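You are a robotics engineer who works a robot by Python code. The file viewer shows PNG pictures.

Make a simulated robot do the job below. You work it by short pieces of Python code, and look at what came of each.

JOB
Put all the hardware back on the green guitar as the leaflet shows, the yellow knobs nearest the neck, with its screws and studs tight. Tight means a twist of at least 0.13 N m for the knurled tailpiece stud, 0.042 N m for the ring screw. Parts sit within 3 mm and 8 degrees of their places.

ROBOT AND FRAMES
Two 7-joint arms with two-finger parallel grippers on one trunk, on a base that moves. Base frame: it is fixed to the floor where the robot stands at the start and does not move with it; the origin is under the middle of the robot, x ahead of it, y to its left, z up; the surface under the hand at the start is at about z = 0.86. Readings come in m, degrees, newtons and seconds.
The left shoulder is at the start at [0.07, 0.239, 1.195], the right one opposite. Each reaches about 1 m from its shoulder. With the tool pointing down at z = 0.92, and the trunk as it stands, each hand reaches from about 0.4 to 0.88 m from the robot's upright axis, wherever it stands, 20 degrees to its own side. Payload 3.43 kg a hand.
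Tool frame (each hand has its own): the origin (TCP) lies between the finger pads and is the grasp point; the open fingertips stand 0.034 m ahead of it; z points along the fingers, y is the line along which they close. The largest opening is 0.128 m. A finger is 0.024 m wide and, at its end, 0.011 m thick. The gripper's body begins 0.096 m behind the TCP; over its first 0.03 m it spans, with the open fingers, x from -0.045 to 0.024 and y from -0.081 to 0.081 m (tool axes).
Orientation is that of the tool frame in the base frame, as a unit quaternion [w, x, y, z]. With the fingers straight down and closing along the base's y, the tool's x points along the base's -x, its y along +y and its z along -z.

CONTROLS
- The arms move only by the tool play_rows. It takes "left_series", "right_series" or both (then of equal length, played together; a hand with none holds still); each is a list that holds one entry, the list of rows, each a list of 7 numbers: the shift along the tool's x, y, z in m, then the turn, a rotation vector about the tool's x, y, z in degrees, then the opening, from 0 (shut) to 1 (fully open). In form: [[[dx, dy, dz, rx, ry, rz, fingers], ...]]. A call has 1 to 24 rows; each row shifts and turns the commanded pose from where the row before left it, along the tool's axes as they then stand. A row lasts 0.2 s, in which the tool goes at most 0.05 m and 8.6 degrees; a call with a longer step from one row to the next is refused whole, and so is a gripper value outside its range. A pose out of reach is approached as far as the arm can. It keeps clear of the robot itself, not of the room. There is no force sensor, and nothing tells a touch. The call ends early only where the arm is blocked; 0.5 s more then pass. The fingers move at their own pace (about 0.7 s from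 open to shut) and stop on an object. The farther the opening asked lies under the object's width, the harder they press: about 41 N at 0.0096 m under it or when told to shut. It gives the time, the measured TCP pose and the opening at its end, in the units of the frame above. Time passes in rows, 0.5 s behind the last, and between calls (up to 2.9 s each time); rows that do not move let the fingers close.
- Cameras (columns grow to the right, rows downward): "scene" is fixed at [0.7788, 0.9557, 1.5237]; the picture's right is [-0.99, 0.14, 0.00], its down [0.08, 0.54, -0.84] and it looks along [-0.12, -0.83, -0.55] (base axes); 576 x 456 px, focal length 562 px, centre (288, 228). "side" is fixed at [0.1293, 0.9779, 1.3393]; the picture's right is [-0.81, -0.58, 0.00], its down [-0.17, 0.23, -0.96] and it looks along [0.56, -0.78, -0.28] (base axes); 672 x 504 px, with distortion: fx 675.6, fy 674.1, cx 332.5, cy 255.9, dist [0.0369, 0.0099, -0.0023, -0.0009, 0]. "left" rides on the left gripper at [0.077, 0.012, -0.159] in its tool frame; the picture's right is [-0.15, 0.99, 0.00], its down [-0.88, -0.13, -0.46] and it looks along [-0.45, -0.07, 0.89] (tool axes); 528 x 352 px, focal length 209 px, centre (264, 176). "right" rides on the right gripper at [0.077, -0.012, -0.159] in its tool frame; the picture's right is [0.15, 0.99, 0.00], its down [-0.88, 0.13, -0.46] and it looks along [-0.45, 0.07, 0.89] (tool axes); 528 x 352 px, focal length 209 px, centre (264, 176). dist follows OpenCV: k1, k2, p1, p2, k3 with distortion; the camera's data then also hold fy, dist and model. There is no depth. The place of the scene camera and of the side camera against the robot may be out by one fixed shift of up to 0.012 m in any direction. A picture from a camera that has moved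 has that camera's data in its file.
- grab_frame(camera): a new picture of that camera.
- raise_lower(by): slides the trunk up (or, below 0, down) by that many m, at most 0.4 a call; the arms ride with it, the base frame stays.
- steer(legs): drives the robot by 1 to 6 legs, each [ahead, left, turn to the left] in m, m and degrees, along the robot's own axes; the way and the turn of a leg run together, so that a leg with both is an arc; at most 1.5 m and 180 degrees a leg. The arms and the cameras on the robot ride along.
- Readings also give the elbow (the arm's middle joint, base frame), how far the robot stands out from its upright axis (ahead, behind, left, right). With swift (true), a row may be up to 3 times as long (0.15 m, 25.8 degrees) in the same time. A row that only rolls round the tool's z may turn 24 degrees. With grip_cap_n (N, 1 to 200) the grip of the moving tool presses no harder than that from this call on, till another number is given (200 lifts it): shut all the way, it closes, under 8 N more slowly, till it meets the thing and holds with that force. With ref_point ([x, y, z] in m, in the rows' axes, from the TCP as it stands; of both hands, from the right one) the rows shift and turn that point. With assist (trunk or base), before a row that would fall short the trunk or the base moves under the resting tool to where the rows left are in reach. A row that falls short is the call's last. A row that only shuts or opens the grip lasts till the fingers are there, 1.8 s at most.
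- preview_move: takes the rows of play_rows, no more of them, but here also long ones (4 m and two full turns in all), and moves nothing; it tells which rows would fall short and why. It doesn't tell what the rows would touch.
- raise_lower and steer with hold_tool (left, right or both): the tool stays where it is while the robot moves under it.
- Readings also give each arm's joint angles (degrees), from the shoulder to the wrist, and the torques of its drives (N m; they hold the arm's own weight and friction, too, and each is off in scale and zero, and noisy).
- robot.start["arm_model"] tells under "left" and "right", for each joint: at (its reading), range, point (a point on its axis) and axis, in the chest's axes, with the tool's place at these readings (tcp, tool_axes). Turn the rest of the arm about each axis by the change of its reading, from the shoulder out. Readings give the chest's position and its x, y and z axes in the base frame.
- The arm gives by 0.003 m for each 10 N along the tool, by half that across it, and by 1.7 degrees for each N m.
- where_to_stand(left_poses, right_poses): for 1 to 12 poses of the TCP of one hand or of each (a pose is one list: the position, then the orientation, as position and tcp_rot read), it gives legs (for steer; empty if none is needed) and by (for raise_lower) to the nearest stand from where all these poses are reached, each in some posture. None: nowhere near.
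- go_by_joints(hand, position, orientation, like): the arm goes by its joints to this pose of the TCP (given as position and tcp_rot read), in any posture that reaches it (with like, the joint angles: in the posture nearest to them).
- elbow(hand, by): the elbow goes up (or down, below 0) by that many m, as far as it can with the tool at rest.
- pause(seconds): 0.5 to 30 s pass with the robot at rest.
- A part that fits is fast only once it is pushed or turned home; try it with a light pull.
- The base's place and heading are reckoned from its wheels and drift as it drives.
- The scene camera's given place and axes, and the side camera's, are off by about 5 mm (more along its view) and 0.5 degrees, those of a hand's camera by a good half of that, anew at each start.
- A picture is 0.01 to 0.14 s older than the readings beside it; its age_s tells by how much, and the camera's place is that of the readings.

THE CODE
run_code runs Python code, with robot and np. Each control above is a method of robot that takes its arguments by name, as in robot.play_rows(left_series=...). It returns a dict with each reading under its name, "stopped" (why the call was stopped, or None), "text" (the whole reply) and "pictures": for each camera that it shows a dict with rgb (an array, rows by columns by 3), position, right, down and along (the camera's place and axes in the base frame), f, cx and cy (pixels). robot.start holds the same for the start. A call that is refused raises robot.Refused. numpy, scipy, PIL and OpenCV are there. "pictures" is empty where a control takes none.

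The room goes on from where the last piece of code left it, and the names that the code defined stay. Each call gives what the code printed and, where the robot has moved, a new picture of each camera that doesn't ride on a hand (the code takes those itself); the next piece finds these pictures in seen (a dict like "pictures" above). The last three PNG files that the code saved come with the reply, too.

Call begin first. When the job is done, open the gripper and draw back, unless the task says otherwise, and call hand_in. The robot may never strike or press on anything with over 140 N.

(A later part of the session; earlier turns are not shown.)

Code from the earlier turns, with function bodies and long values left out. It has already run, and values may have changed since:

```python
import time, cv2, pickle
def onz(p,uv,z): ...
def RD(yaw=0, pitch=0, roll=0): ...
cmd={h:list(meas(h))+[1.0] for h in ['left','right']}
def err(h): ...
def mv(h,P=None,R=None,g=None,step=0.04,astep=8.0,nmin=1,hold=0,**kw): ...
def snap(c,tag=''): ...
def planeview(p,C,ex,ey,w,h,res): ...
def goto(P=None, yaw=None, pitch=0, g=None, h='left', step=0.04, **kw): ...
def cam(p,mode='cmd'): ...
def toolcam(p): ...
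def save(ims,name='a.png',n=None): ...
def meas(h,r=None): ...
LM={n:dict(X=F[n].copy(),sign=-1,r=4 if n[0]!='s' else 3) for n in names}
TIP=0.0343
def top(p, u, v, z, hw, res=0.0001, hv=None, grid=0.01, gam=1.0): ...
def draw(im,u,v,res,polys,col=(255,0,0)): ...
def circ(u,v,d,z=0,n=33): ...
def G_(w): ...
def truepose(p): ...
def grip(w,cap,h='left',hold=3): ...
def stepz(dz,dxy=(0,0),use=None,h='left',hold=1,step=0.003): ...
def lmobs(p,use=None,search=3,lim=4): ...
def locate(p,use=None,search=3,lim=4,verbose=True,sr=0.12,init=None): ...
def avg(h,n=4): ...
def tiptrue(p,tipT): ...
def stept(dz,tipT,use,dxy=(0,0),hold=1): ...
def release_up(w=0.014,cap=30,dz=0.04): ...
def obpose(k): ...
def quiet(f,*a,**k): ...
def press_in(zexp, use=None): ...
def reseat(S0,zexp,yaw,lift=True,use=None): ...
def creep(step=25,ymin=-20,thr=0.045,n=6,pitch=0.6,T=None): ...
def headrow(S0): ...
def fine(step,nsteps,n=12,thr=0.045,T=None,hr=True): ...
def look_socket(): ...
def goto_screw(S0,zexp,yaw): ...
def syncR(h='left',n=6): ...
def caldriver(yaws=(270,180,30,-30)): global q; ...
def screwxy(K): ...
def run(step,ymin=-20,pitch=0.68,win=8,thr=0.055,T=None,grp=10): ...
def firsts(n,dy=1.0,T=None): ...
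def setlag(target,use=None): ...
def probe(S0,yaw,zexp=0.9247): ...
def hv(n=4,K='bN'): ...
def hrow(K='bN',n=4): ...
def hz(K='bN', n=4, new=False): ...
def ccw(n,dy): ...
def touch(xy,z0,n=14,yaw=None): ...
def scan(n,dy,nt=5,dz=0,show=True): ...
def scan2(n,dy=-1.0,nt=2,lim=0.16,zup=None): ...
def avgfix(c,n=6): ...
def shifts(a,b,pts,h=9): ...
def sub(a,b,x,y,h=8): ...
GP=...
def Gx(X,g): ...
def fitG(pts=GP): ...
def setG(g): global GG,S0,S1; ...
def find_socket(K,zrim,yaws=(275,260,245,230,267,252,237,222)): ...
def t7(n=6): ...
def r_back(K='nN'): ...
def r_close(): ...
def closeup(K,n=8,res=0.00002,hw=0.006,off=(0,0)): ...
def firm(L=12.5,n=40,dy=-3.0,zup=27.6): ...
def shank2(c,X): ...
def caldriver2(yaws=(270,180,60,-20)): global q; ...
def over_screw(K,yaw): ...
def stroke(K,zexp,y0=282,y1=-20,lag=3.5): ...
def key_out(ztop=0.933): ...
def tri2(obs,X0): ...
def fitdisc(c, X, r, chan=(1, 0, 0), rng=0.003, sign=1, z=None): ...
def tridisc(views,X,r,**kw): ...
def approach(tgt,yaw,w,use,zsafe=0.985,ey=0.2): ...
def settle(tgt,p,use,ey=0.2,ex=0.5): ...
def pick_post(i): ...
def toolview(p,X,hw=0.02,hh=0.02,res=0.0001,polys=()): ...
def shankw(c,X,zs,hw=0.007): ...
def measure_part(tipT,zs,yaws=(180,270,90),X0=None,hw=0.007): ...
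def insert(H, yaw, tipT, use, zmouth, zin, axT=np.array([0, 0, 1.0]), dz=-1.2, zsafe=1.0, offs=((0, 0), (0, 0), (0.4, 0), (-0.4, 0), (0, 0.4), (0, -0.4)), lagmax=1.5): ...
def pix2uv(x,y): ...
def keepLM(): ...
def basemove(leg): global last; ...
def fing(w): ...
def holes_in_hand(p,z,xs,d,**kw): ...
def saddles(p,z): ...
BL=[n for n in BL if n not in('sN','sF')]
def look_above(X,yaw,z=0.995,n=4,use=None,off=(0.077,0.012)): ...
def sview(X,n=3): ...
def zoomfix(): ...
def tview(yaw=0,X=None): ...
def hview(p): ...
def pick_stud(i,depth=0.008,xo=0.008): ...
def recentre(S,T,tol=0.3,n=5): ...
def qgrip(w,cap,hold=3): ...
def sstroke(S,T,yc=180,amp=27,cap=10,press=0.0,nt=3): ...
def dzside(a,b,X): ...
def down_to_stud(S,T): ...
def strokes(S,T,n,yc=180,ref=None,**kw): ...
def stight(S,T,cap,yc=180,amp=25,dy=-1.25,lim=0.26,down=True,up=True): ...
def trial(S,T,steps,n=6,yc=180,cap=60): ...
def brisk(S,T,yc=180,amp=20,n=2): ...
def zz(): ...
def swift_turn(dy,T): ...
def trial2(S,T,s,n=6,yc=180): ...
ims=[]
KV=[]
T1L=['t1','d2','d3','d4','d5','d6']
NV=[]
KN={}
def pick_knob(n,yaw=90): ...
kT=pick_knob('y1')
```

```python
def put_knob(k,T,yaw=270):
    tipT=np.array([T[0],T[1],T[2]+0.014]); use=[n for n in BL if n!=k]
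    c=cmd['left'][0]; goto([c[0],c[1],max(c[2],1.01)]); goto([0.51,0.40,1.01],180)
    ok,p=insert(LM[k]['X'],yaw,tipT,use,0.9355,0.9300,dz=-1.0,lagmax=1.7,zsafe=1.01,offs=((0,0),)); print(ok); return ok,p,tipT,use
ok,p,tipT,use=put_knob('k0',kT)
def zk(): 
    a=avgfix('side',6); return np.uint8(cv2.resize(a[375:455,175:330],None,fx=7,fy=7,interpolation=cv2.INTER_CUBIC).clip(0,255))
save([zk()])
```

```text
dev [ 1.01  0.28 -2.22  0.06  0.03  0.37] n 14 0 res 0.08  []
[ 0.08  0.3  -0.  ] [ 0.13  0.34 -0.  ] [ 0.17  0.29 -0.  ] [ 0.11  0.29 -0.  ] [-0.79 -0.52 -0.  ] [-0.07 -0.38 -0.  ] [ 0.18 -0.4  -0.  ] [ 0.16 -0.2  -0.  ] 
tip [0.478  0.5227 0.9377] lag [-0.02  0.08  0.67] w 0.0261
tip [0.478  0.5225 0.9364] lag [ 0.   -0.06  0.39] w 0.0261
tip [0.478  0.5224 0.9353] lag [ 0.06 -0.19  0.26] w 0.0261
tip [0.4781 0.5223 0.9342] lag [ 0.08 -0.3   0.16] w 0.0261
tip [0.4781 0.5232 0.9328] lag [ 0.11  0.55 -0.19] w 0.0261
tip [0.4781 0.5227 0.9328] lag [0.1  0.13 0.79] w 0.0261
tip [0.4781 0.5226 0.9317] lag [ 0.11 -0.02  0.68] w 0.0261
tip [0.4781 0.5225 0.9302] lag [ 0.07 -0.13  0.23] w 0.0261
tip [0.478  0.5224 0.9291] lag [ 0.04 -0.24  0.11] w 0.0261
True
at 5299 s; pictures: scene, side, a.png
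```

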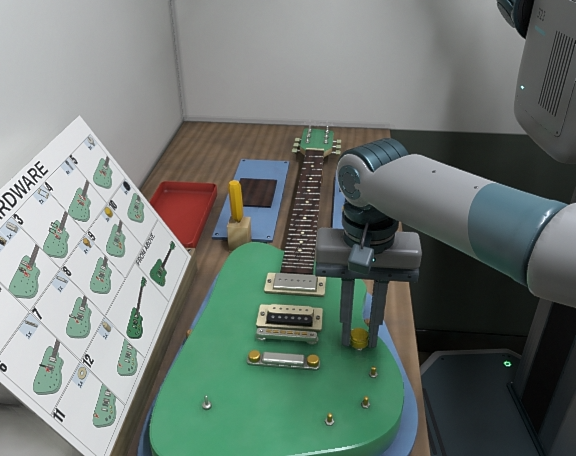

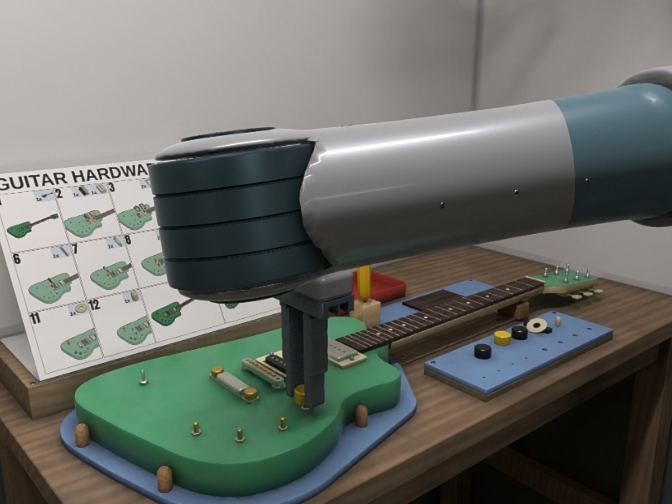

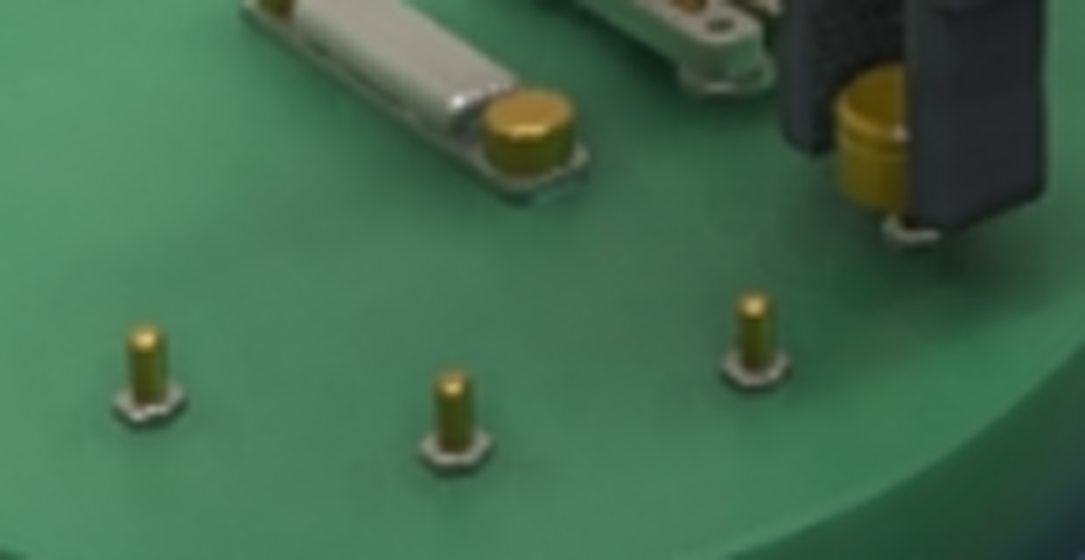

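```python
def push_home(tipT,use,lagmax=7.0,zmin=0.9185,n=30):
    for k in range(n):
        p=stept(-1.0,tipT,use)
        if p['lag'][2]>lagmax or p['tip'][2]<zmin: break
    return p
p=push_home(tipT,use); save([zk()])
```

```text
tip [0.478  0.5224 0.9289] lag [ 0.04 -0.21  0.93] w 0.0261
tip [0.478  0.5223 0.9278] lag [ 0.01 -0.3   0.85] w 0.0261
tip [0.478  0.5223 0.9265] lag [-0.02 -0.33  0.54] w 0.0261
tip [0.478  0.5229 0.9253] lag [0.01 0.3  0.3 ] w 0.0261
tip [0.4779 0.5225 0.9241] lag [-0.04 -0.09  0.14] w 0.0261
tip [0.4779 0.5224 0.923 ] lag [-0.06 -0.23 -0.02] w 0.0261
tip [0.478  0.5224 0.9228] lag [-0.03 -0.21  0.84] w 0.0261
tip [0.4779 0.5222 0.9217] lag [-0.03 -0.41  0.7 ] w 0.0261
tip [0.4779 0.5222 0.9209] lag [-0.11 -0.42  0.88] w 0.0261
tip [0.4778 0.5225 0.9213] lag [-0.21 -0.06  2.31] w 0.0261
tip [0.4778 0.5226 0.9213] lag [-0.22 -0.05  3.29] w 0.0261
tip [0.4778 0.5225 0.9213] lag [-0.21 -0.06  4.28] w 0.0261
tip [0.4778 0.5226 0.9213] lag [-0.21 -0.05  5.28] w 0.0261
tip [0.4778 0.5226 0.9213] lag [-0.22 -0.04  6.26] w 0.0261
tip [0.4778 0.5226 0.9212] lag [-0.22 -0.03  7.23] w 0.0261
at 5307 s; pictures: scene, side, a.png
```

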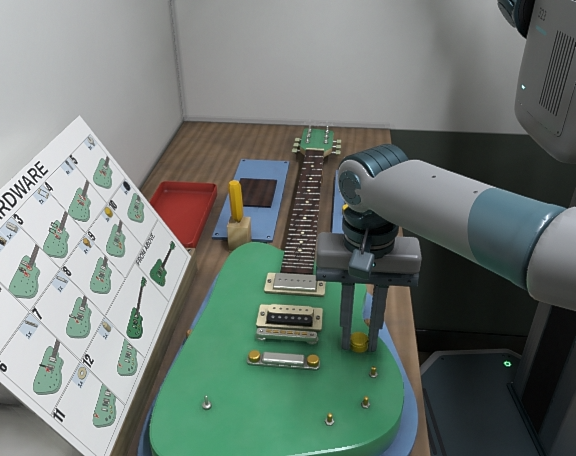

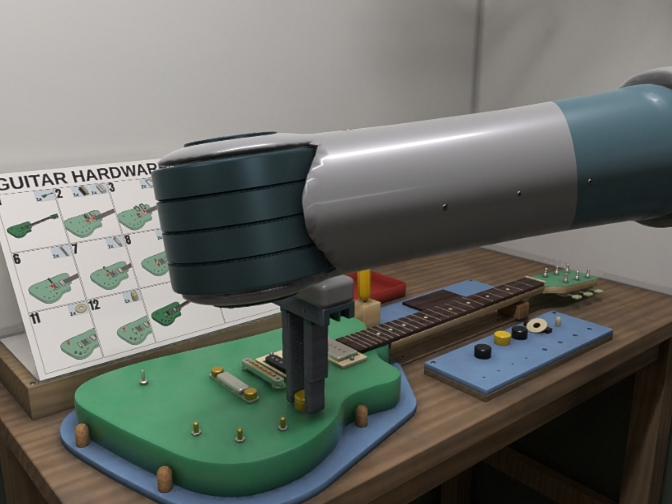

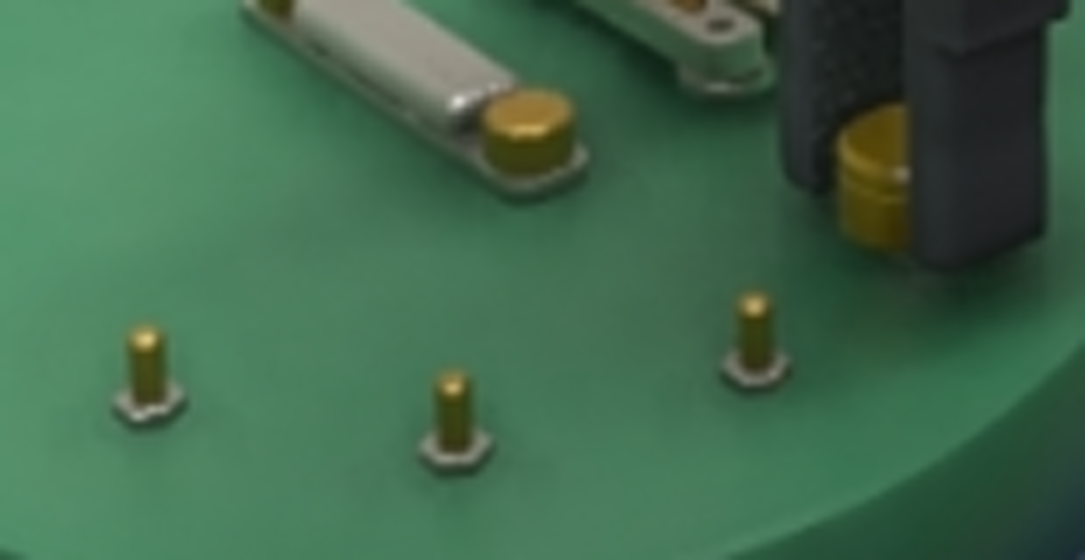

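```python
p=stept(p['lag'][2]-0.5,tipT,use)
for k in range(3): p=stept(1.0,tipT,use)
```

```text
tip [0.4777 0.5226 0.9213] lag [-0.24  0.    0.6 ] w 0.0261
tip [0.4777 0.5226 0.9214] lag [-0.26  0.01 -0.28] w 0.0261
tip [0.4777 0.5226 0.9214] lag [-0.24 -0.01 -1.31] w 0.0261
tip [0.4777 0.5226 0.9214] lag [-0.24  0.   -2.28] w 0.0261
at 5309 s; pictures: scene, side
```

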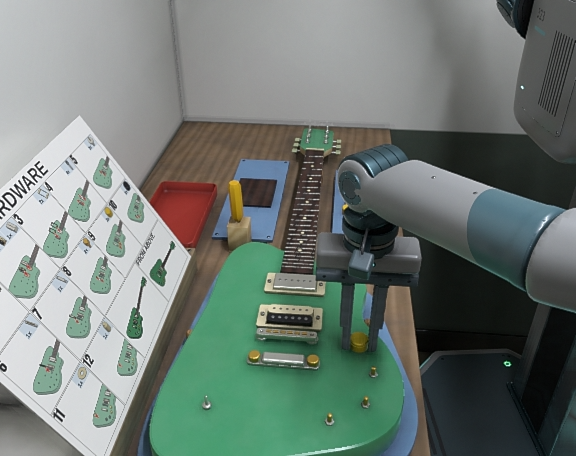

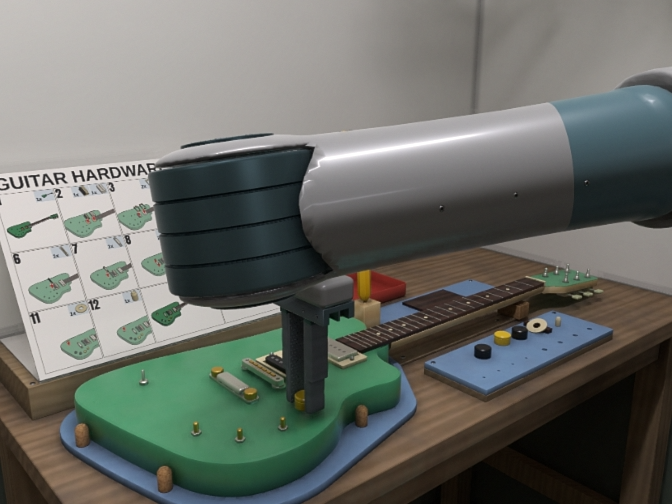

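```python
stept(-2.3,tipT,use); release_up(0.034,41,0.05); BL=[n for n in BL if n!='k0']
def finish_knob(tipT,use,w=0.034):
    p=quiet(push_home,tipT,use,6.0); print('home',p['tip'],p['lag'].round(1))
    p=stept(p['lag'][2]-0.3,tipT,use); z0=p['tip'][2]; p=stept(2.3,tipT,use); held=p['tip'][2]-z0<0.0009; print('holds pull',held)
    p=stept(-2.3,tipT,use)
    if held: release_up(w,41,0.05)
    return held
goto([0.50,0.40,1.01],180); goto([0.49,0.25,1.0],90)
kT=pick_knob('y2')
ok,p,tipT,use=put_knob('k1',kT)
if ok and finish_knob(tipT,use): BL=[n for n in BL if n!='k1']
save([zk()],name='b.png')
```

```text
tip [0.4777 0.5226 0.9214] lag [-0.25 -0.    0.  ] w 0.0261
width 0.0338
dev [-0.91 -0.29  2.54 -0.19  0.09  0.38] n 3 38 res 0.19 0.11 ['d2']
centre (array([0.4947, 0.0989, 0.8966]), np.float64(0.013369226906327785), np.float64(0.1741697695430906))
dev [-0.32  0.43 -0.14 -0.05  0.02  0.31] n 2 32 res 0.18 0.09 []
e [0.04 0.05 0.11] 1
dev [-0.08 -0.23  0.04 -0.04  0.07  0.34] n 2 26 res 0.21 0.09 []
width 0.0257
dev [-0.6   0.16  0.13  0.    0.14  0.32] n 2 27 res 0.2 0.09 []
top in tool [-0.0997 -0.482  23.6237] [ 0.3167 -1.0245 23.7092]
cmd [0.4944 0.099  0.9222] true [0.4938 0.0995 0.9221] dev [-0.53  0.5  -0.05  0.05  0.1   0.32] w 0.0257
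cmd [0.4944 0.099  0.9262] true [0.494  0.0991 0.926 ] dev [-0.36  0.11 -0.2   0.03  0.1   0.32] w 0.0257
dev [ 0.4  -0.37  0.16  0.07  0.13  0.29] n 2 39 res 0.17 0.12 []
dev [ 1.29  0.66 -1.88  0.14 -0.1   0.29] n 8 0 res 0.16  []
[ 0.07  0.73 -0.  ] [ 0.21  0.83 -0.  ] [ 0.4  -0.17 -0.  ] [-0.42 -0.34 -0.  ] [-0.56 -0.28 -0.  ] [ 0.53 -0.17 -0.  ] [ 0.48 -0.21 -0.  ] [-0.39 -0.19 -0.  ] 
tip [0.4591 0.5707 0.9371] lag [ 0.19 -1.06  0.09] w 0.0257
tip [0.4589 0.5708 0.9359] lag [ 0.06 -0.88 -0.08] w 0.0257
tip [0.4589 0.5708 0.9346] lag [ 0.03 -0.9  -0.43] w 0.0257
tip [0.4589 0.5708 0.9345] lag [ 0.08 -0.95  0.51] w 0.0257
tip [0.4589 0.5709 0.9336] lag [ 0.01 -0.86  0.58] w 0.0257
tip [0.459  0.5708 0.9323] lag [ 0.11 -0.88  0.33] w 0.0257
tip [0.4589 0.5708 0.9322] lag [ 0.07 -0.93  1.18] w 0.0257
tip [0.4587 0.5709 0.9315] lag [-0.17 -0.84  1.53] w 0.0257
tip [0.4585 0.5709 0.9295] lag [-0.39 -0.84  0.5 ] w 0.0257
True
home [0.4581 0.571  0.9217] [-0.7 -0.7  6.7]
tip [0.4581 0.571  0.9219] lag [-0.78 -0.73  0.58] w 0.0257
tip [0.4581 0.571  0.9219] lag [-0.8  -0.71 -1.77] w 0.0257
holds pull True
tip [0.4581 0.571  0.9218] lag [-0.8  -0.68  0.48] w 0.0257
width 0.0338
at 5365 s; pictures: scene, side, a.png, b.png
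```

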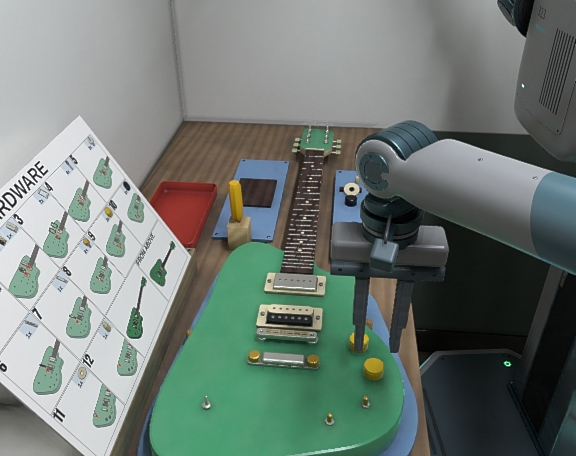

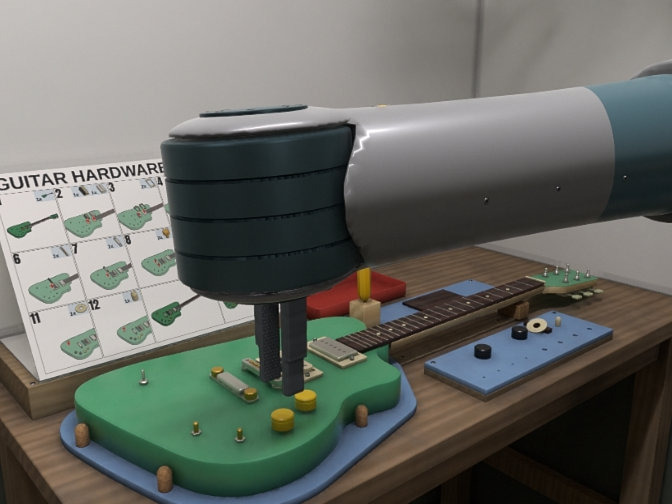

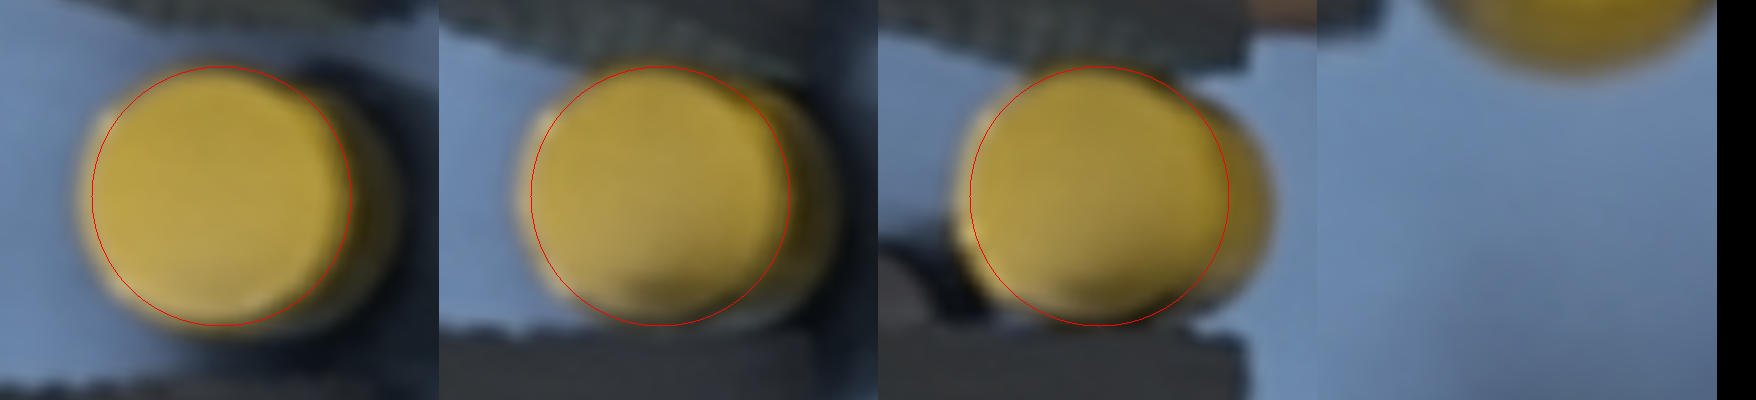

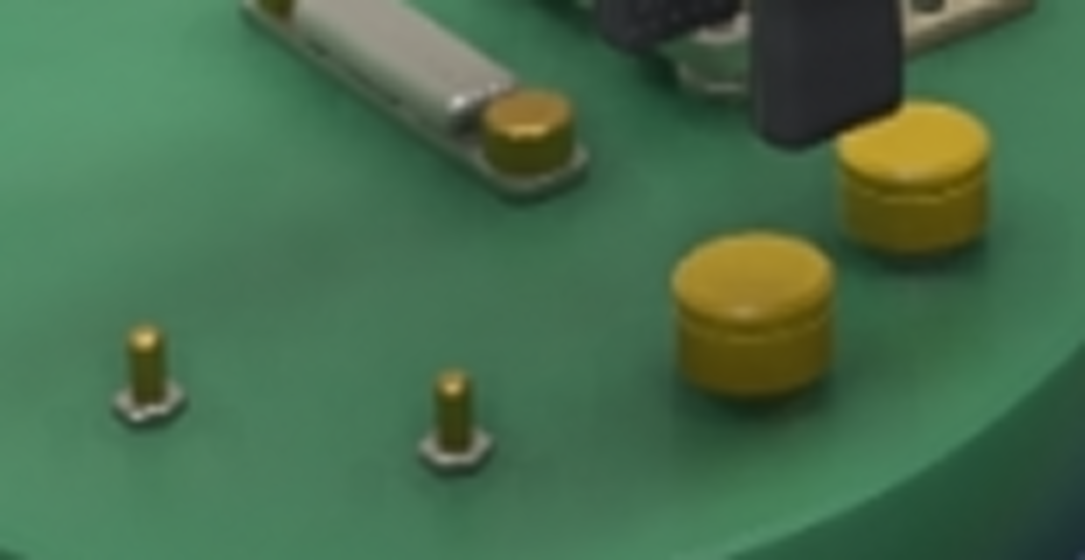

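```python
def put_knob(k,T,yaw=0):
    tipT=np.array([T[0],T[1],T[2]+0.014]); use=[n for n in BL if n!=k]
    c=cmd['left'][0]; goto([c[0],c[1],max(c[2],1.01)]); goto([0.52,0.42,1.02],yaw if yaw<200 else 180)
    X=LM[k]['X']; goto(np.array([X[0],X[1],0.99])-RD(yaw)@tipT,yaw); mv('left',hold=1); p=avg('left',3); d0=locate(p,use=use); t0=tiptrue(p,tipT)
    c=cam(p); O=dict(lmobs(p,[k])); off=np.zeros(3)
    if k in O: off=onz(c,O[k],X[2])-X; print('pot seen at',(off*1000).round(2))
    ok,p=insert(X+0.8*np.clip(off,-0.001,0.001),yaw,tipT,use,0.9355,0.9300,dz=-1.0,lagmax=2.0,zsafe=1.01,offs=((0,0),)); print(ok); return ok,p,tipT,use
goto([0.50,0.45,1.02],180); goto([0.49,0.25,1.0],90)
kT=pick_knob('b1')
ok,p,tipT,use=put_knob('k2',kT)
if ok and finish_knob(tipT,use): BL=[n for n in BL if n!='k2']
save([zk()],name='b.png')
```

```text
dev [-1.27 -0.34  0.87  0.03  0.33  0.21] n 3 30 res 0.23 0.12 ['d5']
centre (array([0.4819, 0.1659, 0.8966]), np.float64(0.013313739904002307), np.float64(0.05240022570528602))
dev [ 0.61 -0.07  0.12  0.01  0.29  0.2 ] n 3 34 res 0.29 0.04 []
e [ 0.13 -0.03  0.1 ] 6
dev [-0.93 -0.73 -0.41 -0.05  0.28  0.15] n 3 26 res 0.37 0.13 ['d2']
width 0.0258
dev [-1.07 -0.15 -0.28 -0.08 -0.02  0.16] n 3 27 res 0.22 0.14 []
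top in tool [ 0.013  -0.6381 23.5989] [ 0.5802 -0.6516 23.7339]
cmd [0.4823 0.1666 0.9226] true [0.4814 0.1661 0.9214] dev [-0.95 -0.6  -1.2  -0.05  0.01  0.17] w 0.0258
cmd [0.4823 0.1666 0.9266] true [0.4814 0.1662 0.9257] dev [-0.99 -0.48 -0.89 -0.04  0.01  0.14] w 0.0258
dev [-0.97 -0.01  0.21 -0.07  0.27  0.16] n 3 36 res 0.18 0.11 []
dev [ 0.28 -0.4  -3.61  0.1   0.11  0.42] n 12 0 res 0.12  []
pot seen at [-0.   -0.42  0.  ]
dev [-0.31  0.86 -2.11  0.01  0.07  0.39] n 2 0 res 0.02  []
locate: too few ['zk0']
[-0.52  1.2  -0.  ] locate: too few ['zk0']
[ 0.15 -0.17 -0.  ] 
locate: too few []
tip [0.4694 0.6224 0.9366] lag [ 0.23 -1.2  -0.43] w 0.0258
locate: too few []
tip [0.4699 0.6235 0.9356] lag [ 0.67 -0.11 -0.43] w 0.0258
locate: too few []
tip [0.4697 0.623  0.9348] lag [ 0.48 -0.57 -0.18] w 0.0258
locate: too few []
tip [0.4696 0.623  0.9342] lag [ 0.44 -0.63  0.17] w 0.0258
locate: too few []
tip [0.4692 0.6231 0.9325] lag [ 0.04 -0.48 -0.48] w 0.0258
locate: too few []
tip [0.4692 0.6232 0.9318] lag [-0.02 -0.44 -0.23] w 0.0258
locate: too few []
tip [0.4689 0.6226 0.9308] lag [-0.28 -1.02 -0.18] w 0.0258
locate: too few []
tip [0.4689 0.6226 0.9301] lag [-0.28 -1.02  0.12] w 0.0258
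locate: too few []
tip [0.47   0.6232 0.9283] lag [ 0.84 -0.38 -0.73] w 0.0258
True
home [0.4695 0.6224 0.918 ] [ 0.3 -1.2  3. ]
locate: too few []
tip [0.4695 0.6224 0.9194] lag [ 0.34 -1.24  1.66] w 0.0258
locate: too few []
tip [0.4695 0.6224 0.9205] lag [ 0.33 -1.19  0.51] w 0.0258
holds pull False
locate: too few []
tip [0.4695 0.6224 0.9194] lag [ 0.33 -1.19  1.66] w 0.0258
at 5412 s; pictures: scene, side, a.png, b.png
```

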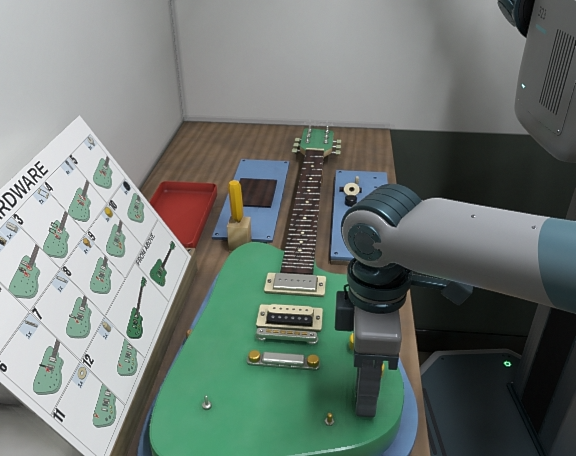

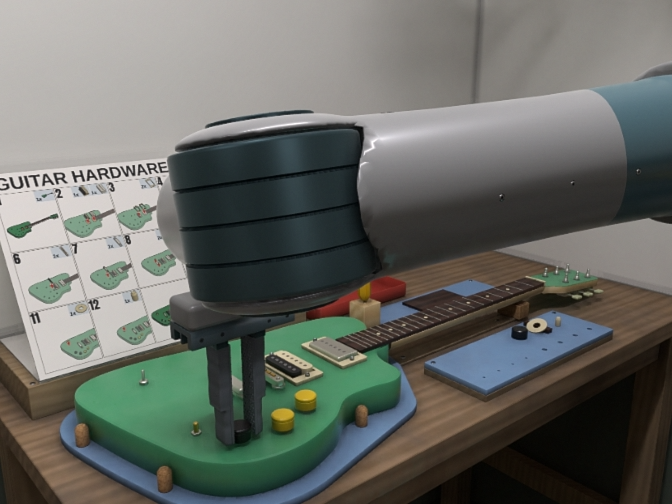

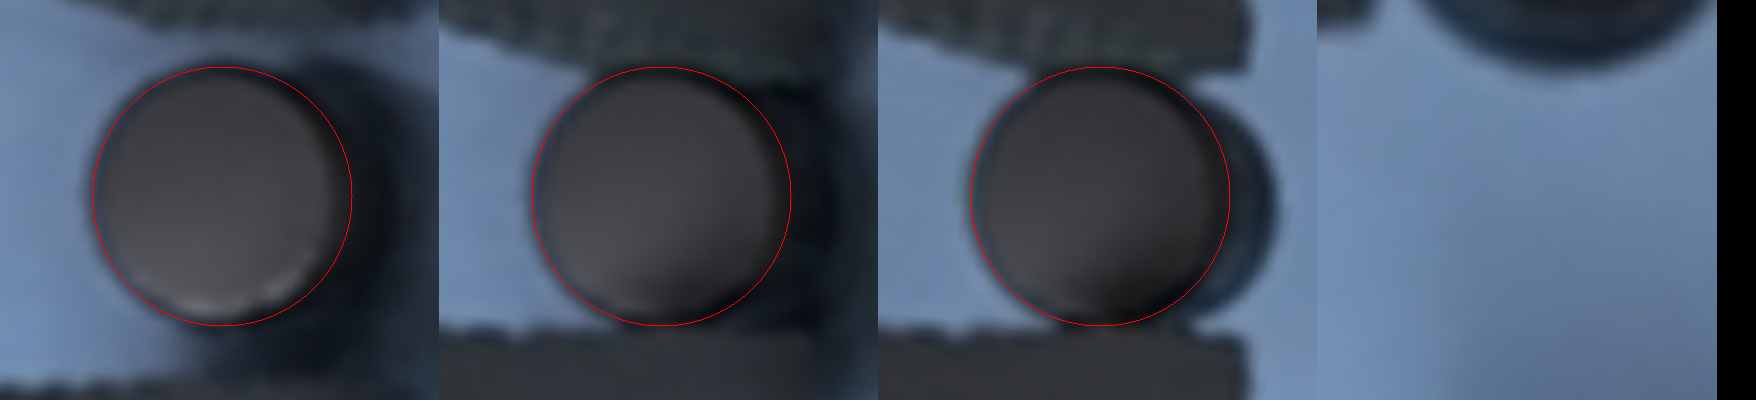

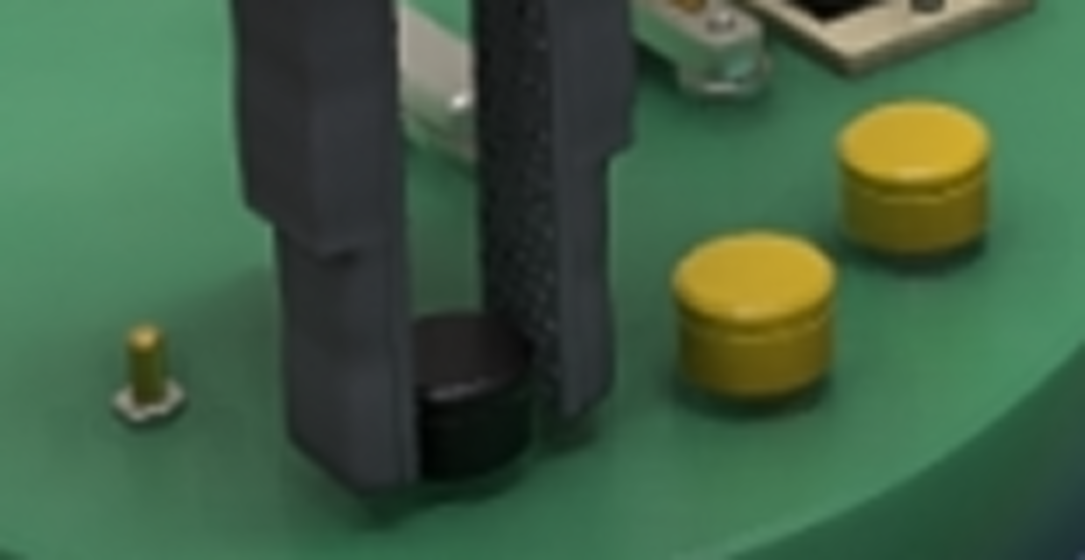

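```python
def zread(): return round(float(meas('left')[0][2]-tipT[2]),4),round(float(err('left')[0][2]),1)
print(zread())
for dz in (3.0,1.2,1.2): mv('left',cmd['left'][0]+[0,0,dz*1e-3],hold=1); print(zread())
```

```text
(0.921, 3.3)
(0.9197, -1.0)
(0.9197, -2.2)
(0.9197, -3.4)
at 5413 s; pictures: scene, side
```

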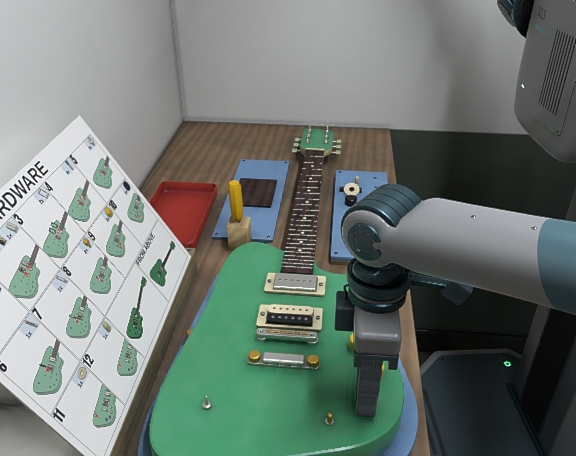

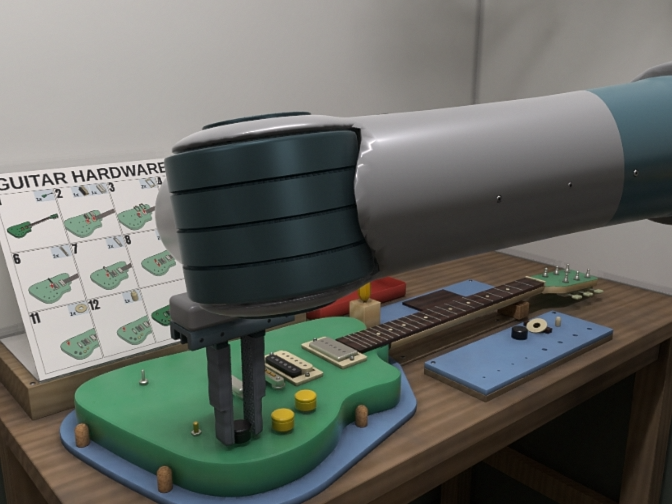

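```python
import inspect
mv('left',cmd['left'][0]-[0,0,0.0028],hold=1); print(zread())
release_up(0.034,41,0.05)
BL.remove('k2')
zk()
goto([0.50,0.45,1.02],180); goto([0.49,0.25,1.0],90)
kT=pick_knob('b2'); print(kT)
```

```text
(0.9197, -0.6)
width 0.0339
dev [-0.24 -0.98  1.01 -0.08  0.21  0.35] n 2 37 res 0.17 0.15 []
centre (array([0.4896, 0.0579, 0.8966]), np.float64(0.013302368508611464), np.float64(0.07218081265986598))
dev [-0.28 -1.21  0.13  0.01  0.18  0.28] n 1 29 res 0.07 0.12 []
e [0.15 0.13 0.09] 1
dev [0.09 0.09 0.04 0.01 0.19 0.32] n 1 26 res 0.02 0.1 []
width 0.0259
dev [0.16 0.24 0.13 0.09 0.21 0.32] n 1 26 res 0.01 0.1 []
top in tool [-0.1367 -0.6419 23.6284] [ 0.0418 -0.5718 23.7231]
cmd [0.489  0.0577 0.9222] true [0.4892 0.0581 0.9224] dev [0.19 0.4  0.17 0.09 0.21 0.3 ] w 0.0259
cmd [0.489  0.0577 0.9262] true [0.4893 0.0584 0.9265] dev [0.35 0.76 0.28 0.07 0.21 0.3 ] w 0.0259
dev [0.56 0.15 0.81 0.12 0.21 0.32] n 1 37 res 0.15 0.1 []
[-0.     -0.0004  0.0236]
at 5439 s; pictures: scene, side, a.png
```

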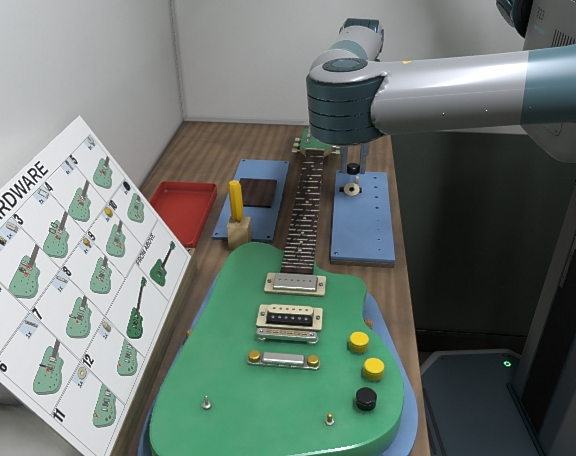

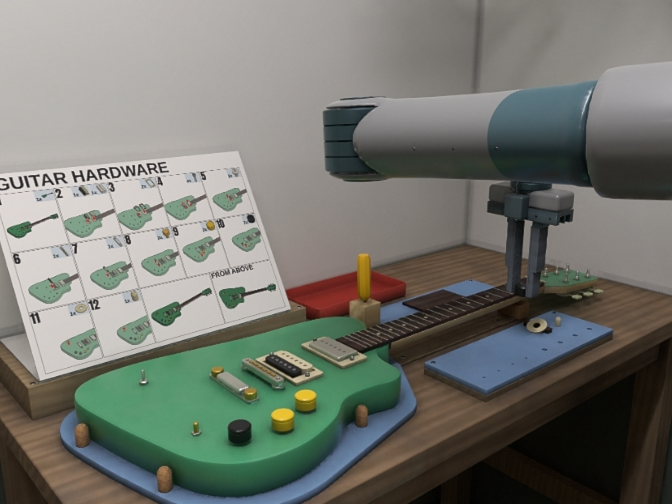

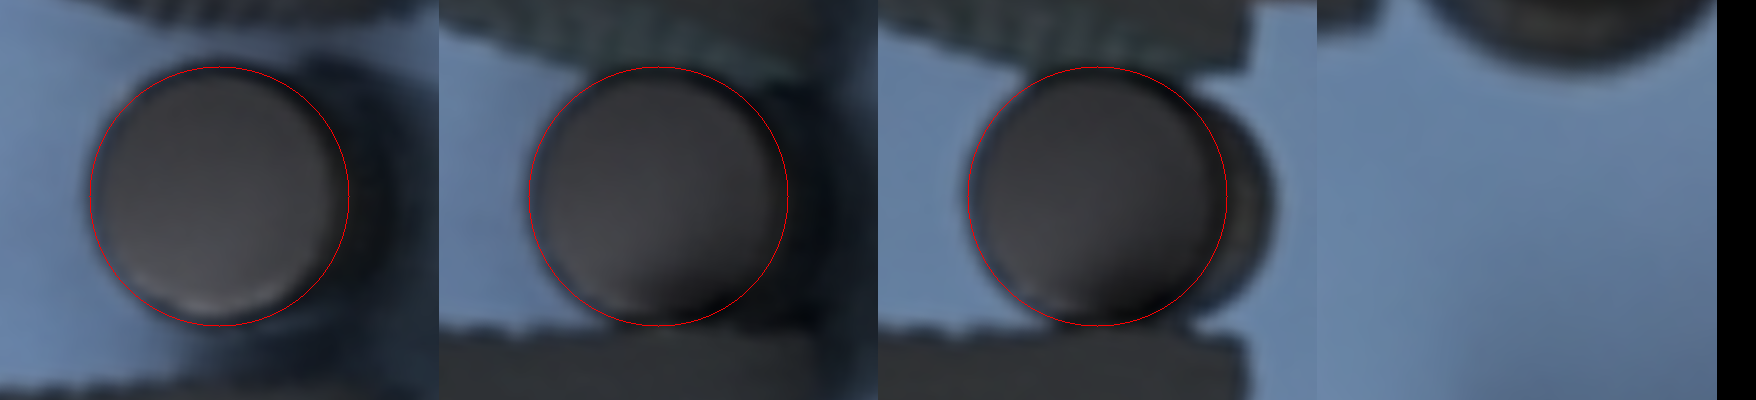

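```python
ok,p,tipT,use=put_knob('k3',kT,yaw=260); print(zread()); zk()
```

```text
locate: too few []
pot seen at [-0.62 -0.33  0.  ]
locate: too few []
locate: too few []
[-0.3  -0.06 -0.  ] locate: too few []
[-0.21  0.05 -0.  ] locate: too few []
[-0.18 -0.03 -0.  ] 
locate: too few []
tip [0.5148 0.6541 0.9359] lag [ 1.07  0.41 -1.1 ] w 0.0259
locate: too few []
tip [0.515  0.6539 0.9354] lag [ 1.31  0.24 -0.6 ] w 0.0259
locate: too few []
tip [0.5144 0.6535 0.9334] lag [ 0.64 -0.18 -1.65] w 0.0259
locate: too few []
tip [0.5133 0.6536 0.933 ] lag [-0.41 -0.09 -1.05] w 0.0259
locate: too few []
tip [0.5146 0.6537 0.9324] lag [ 0.83  0.03 -0.65] w 0.0259
locate: too few []
tip [0.5145 0.6536 0.9318] lag [ 0.78 -0.07 -0.25] w 0.0259
locate: too few []
tip [0.5135 0.6532 0.9297] lag [-0.24 -0.43 -1.3 ] w 0.0259
True
(0.9284, -2.6)
at 5456 s; pictures: scene, side
```

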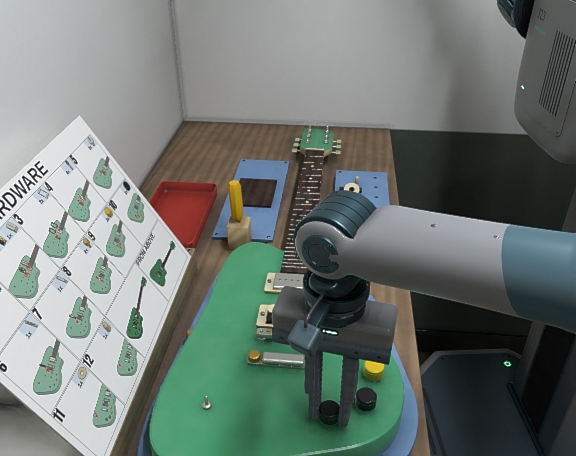

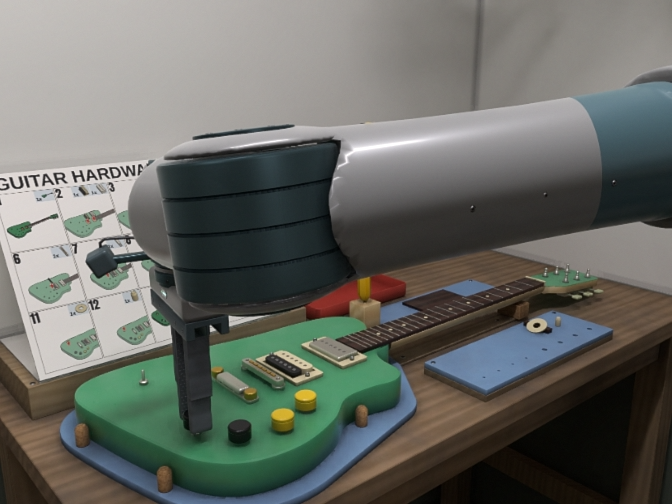

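```python
for k in range(24):
    mv('left',cmd['left'][0]-[0,0,0.001],hold=1,step=0.003); z,e=zread(); print(z,e,err('left')[0].round(1))
    if e>4.0 or z<0.917: break
p=snap('left'); save([p['rgb']])
```

```text
0.9282 -1.8 [-0.2 -0.8 -1.8]
0.9273 -1.7 [ 1.3 -0.4 -1.7]
0.9258 -2.2 [ 0.2 -0.5 -2.2]
0.9241 -2.9 [ 0.   0.6 -2.9]
0.9239 -2.1 [ 0.   0.6 -2.1]
0.9231 -1.9 [ 1.1 -0.2 -1.9]
0.9214 -2.6 [ 0.1 -0.8 -2.6]
0.9198 -3.2 [ 0.1 -0.7 -3.2]
0.9196 -2.4 [ 0.1 -0.7 -2.4]
0.9194 -1.6 [ 0.2 -0.8 -1.6]
0.9195 -0.5 [-0.  -0.9 -0.5]
0.9195 0.5 [-0.  -0.9  0.5]
0.9195 1.5 [-0.  -0.9  1.5]
0.9195 2.5 [-0.  -0.9  2.5]
0.9195 3.5 [-0.  -1.   3.5]
0.9195 4.5 [-0.  -1.   4.5]
at 5465 s; pictures: scene, side, a.png
```

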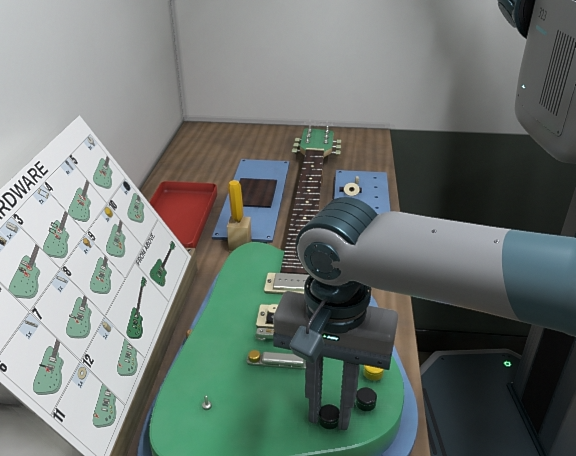

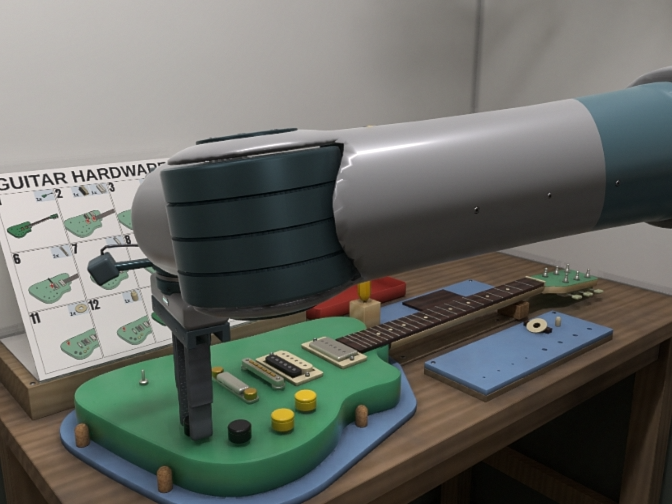

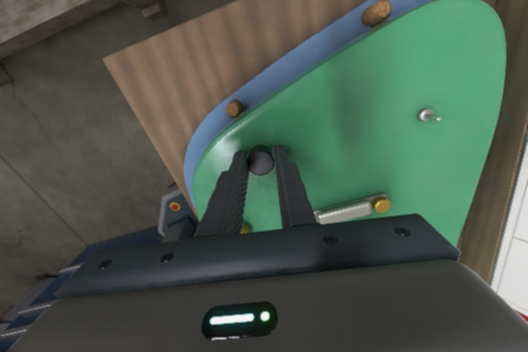

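```python
for dz in (4,2.5,1,1,1,0.7):
    mv('left',cmd['left'][0]+[0,0,dz*1e-3],hold=1,step=0.003); print(zread())
```

```text
(0.9195, 0.5)
(0.9195, -2.0)
(0.9199, -2.6)
(0.92, -3.5)
(0.92, -4.5)
(0.92, -5.2)
at 5468 s; pictures: scene, side
```

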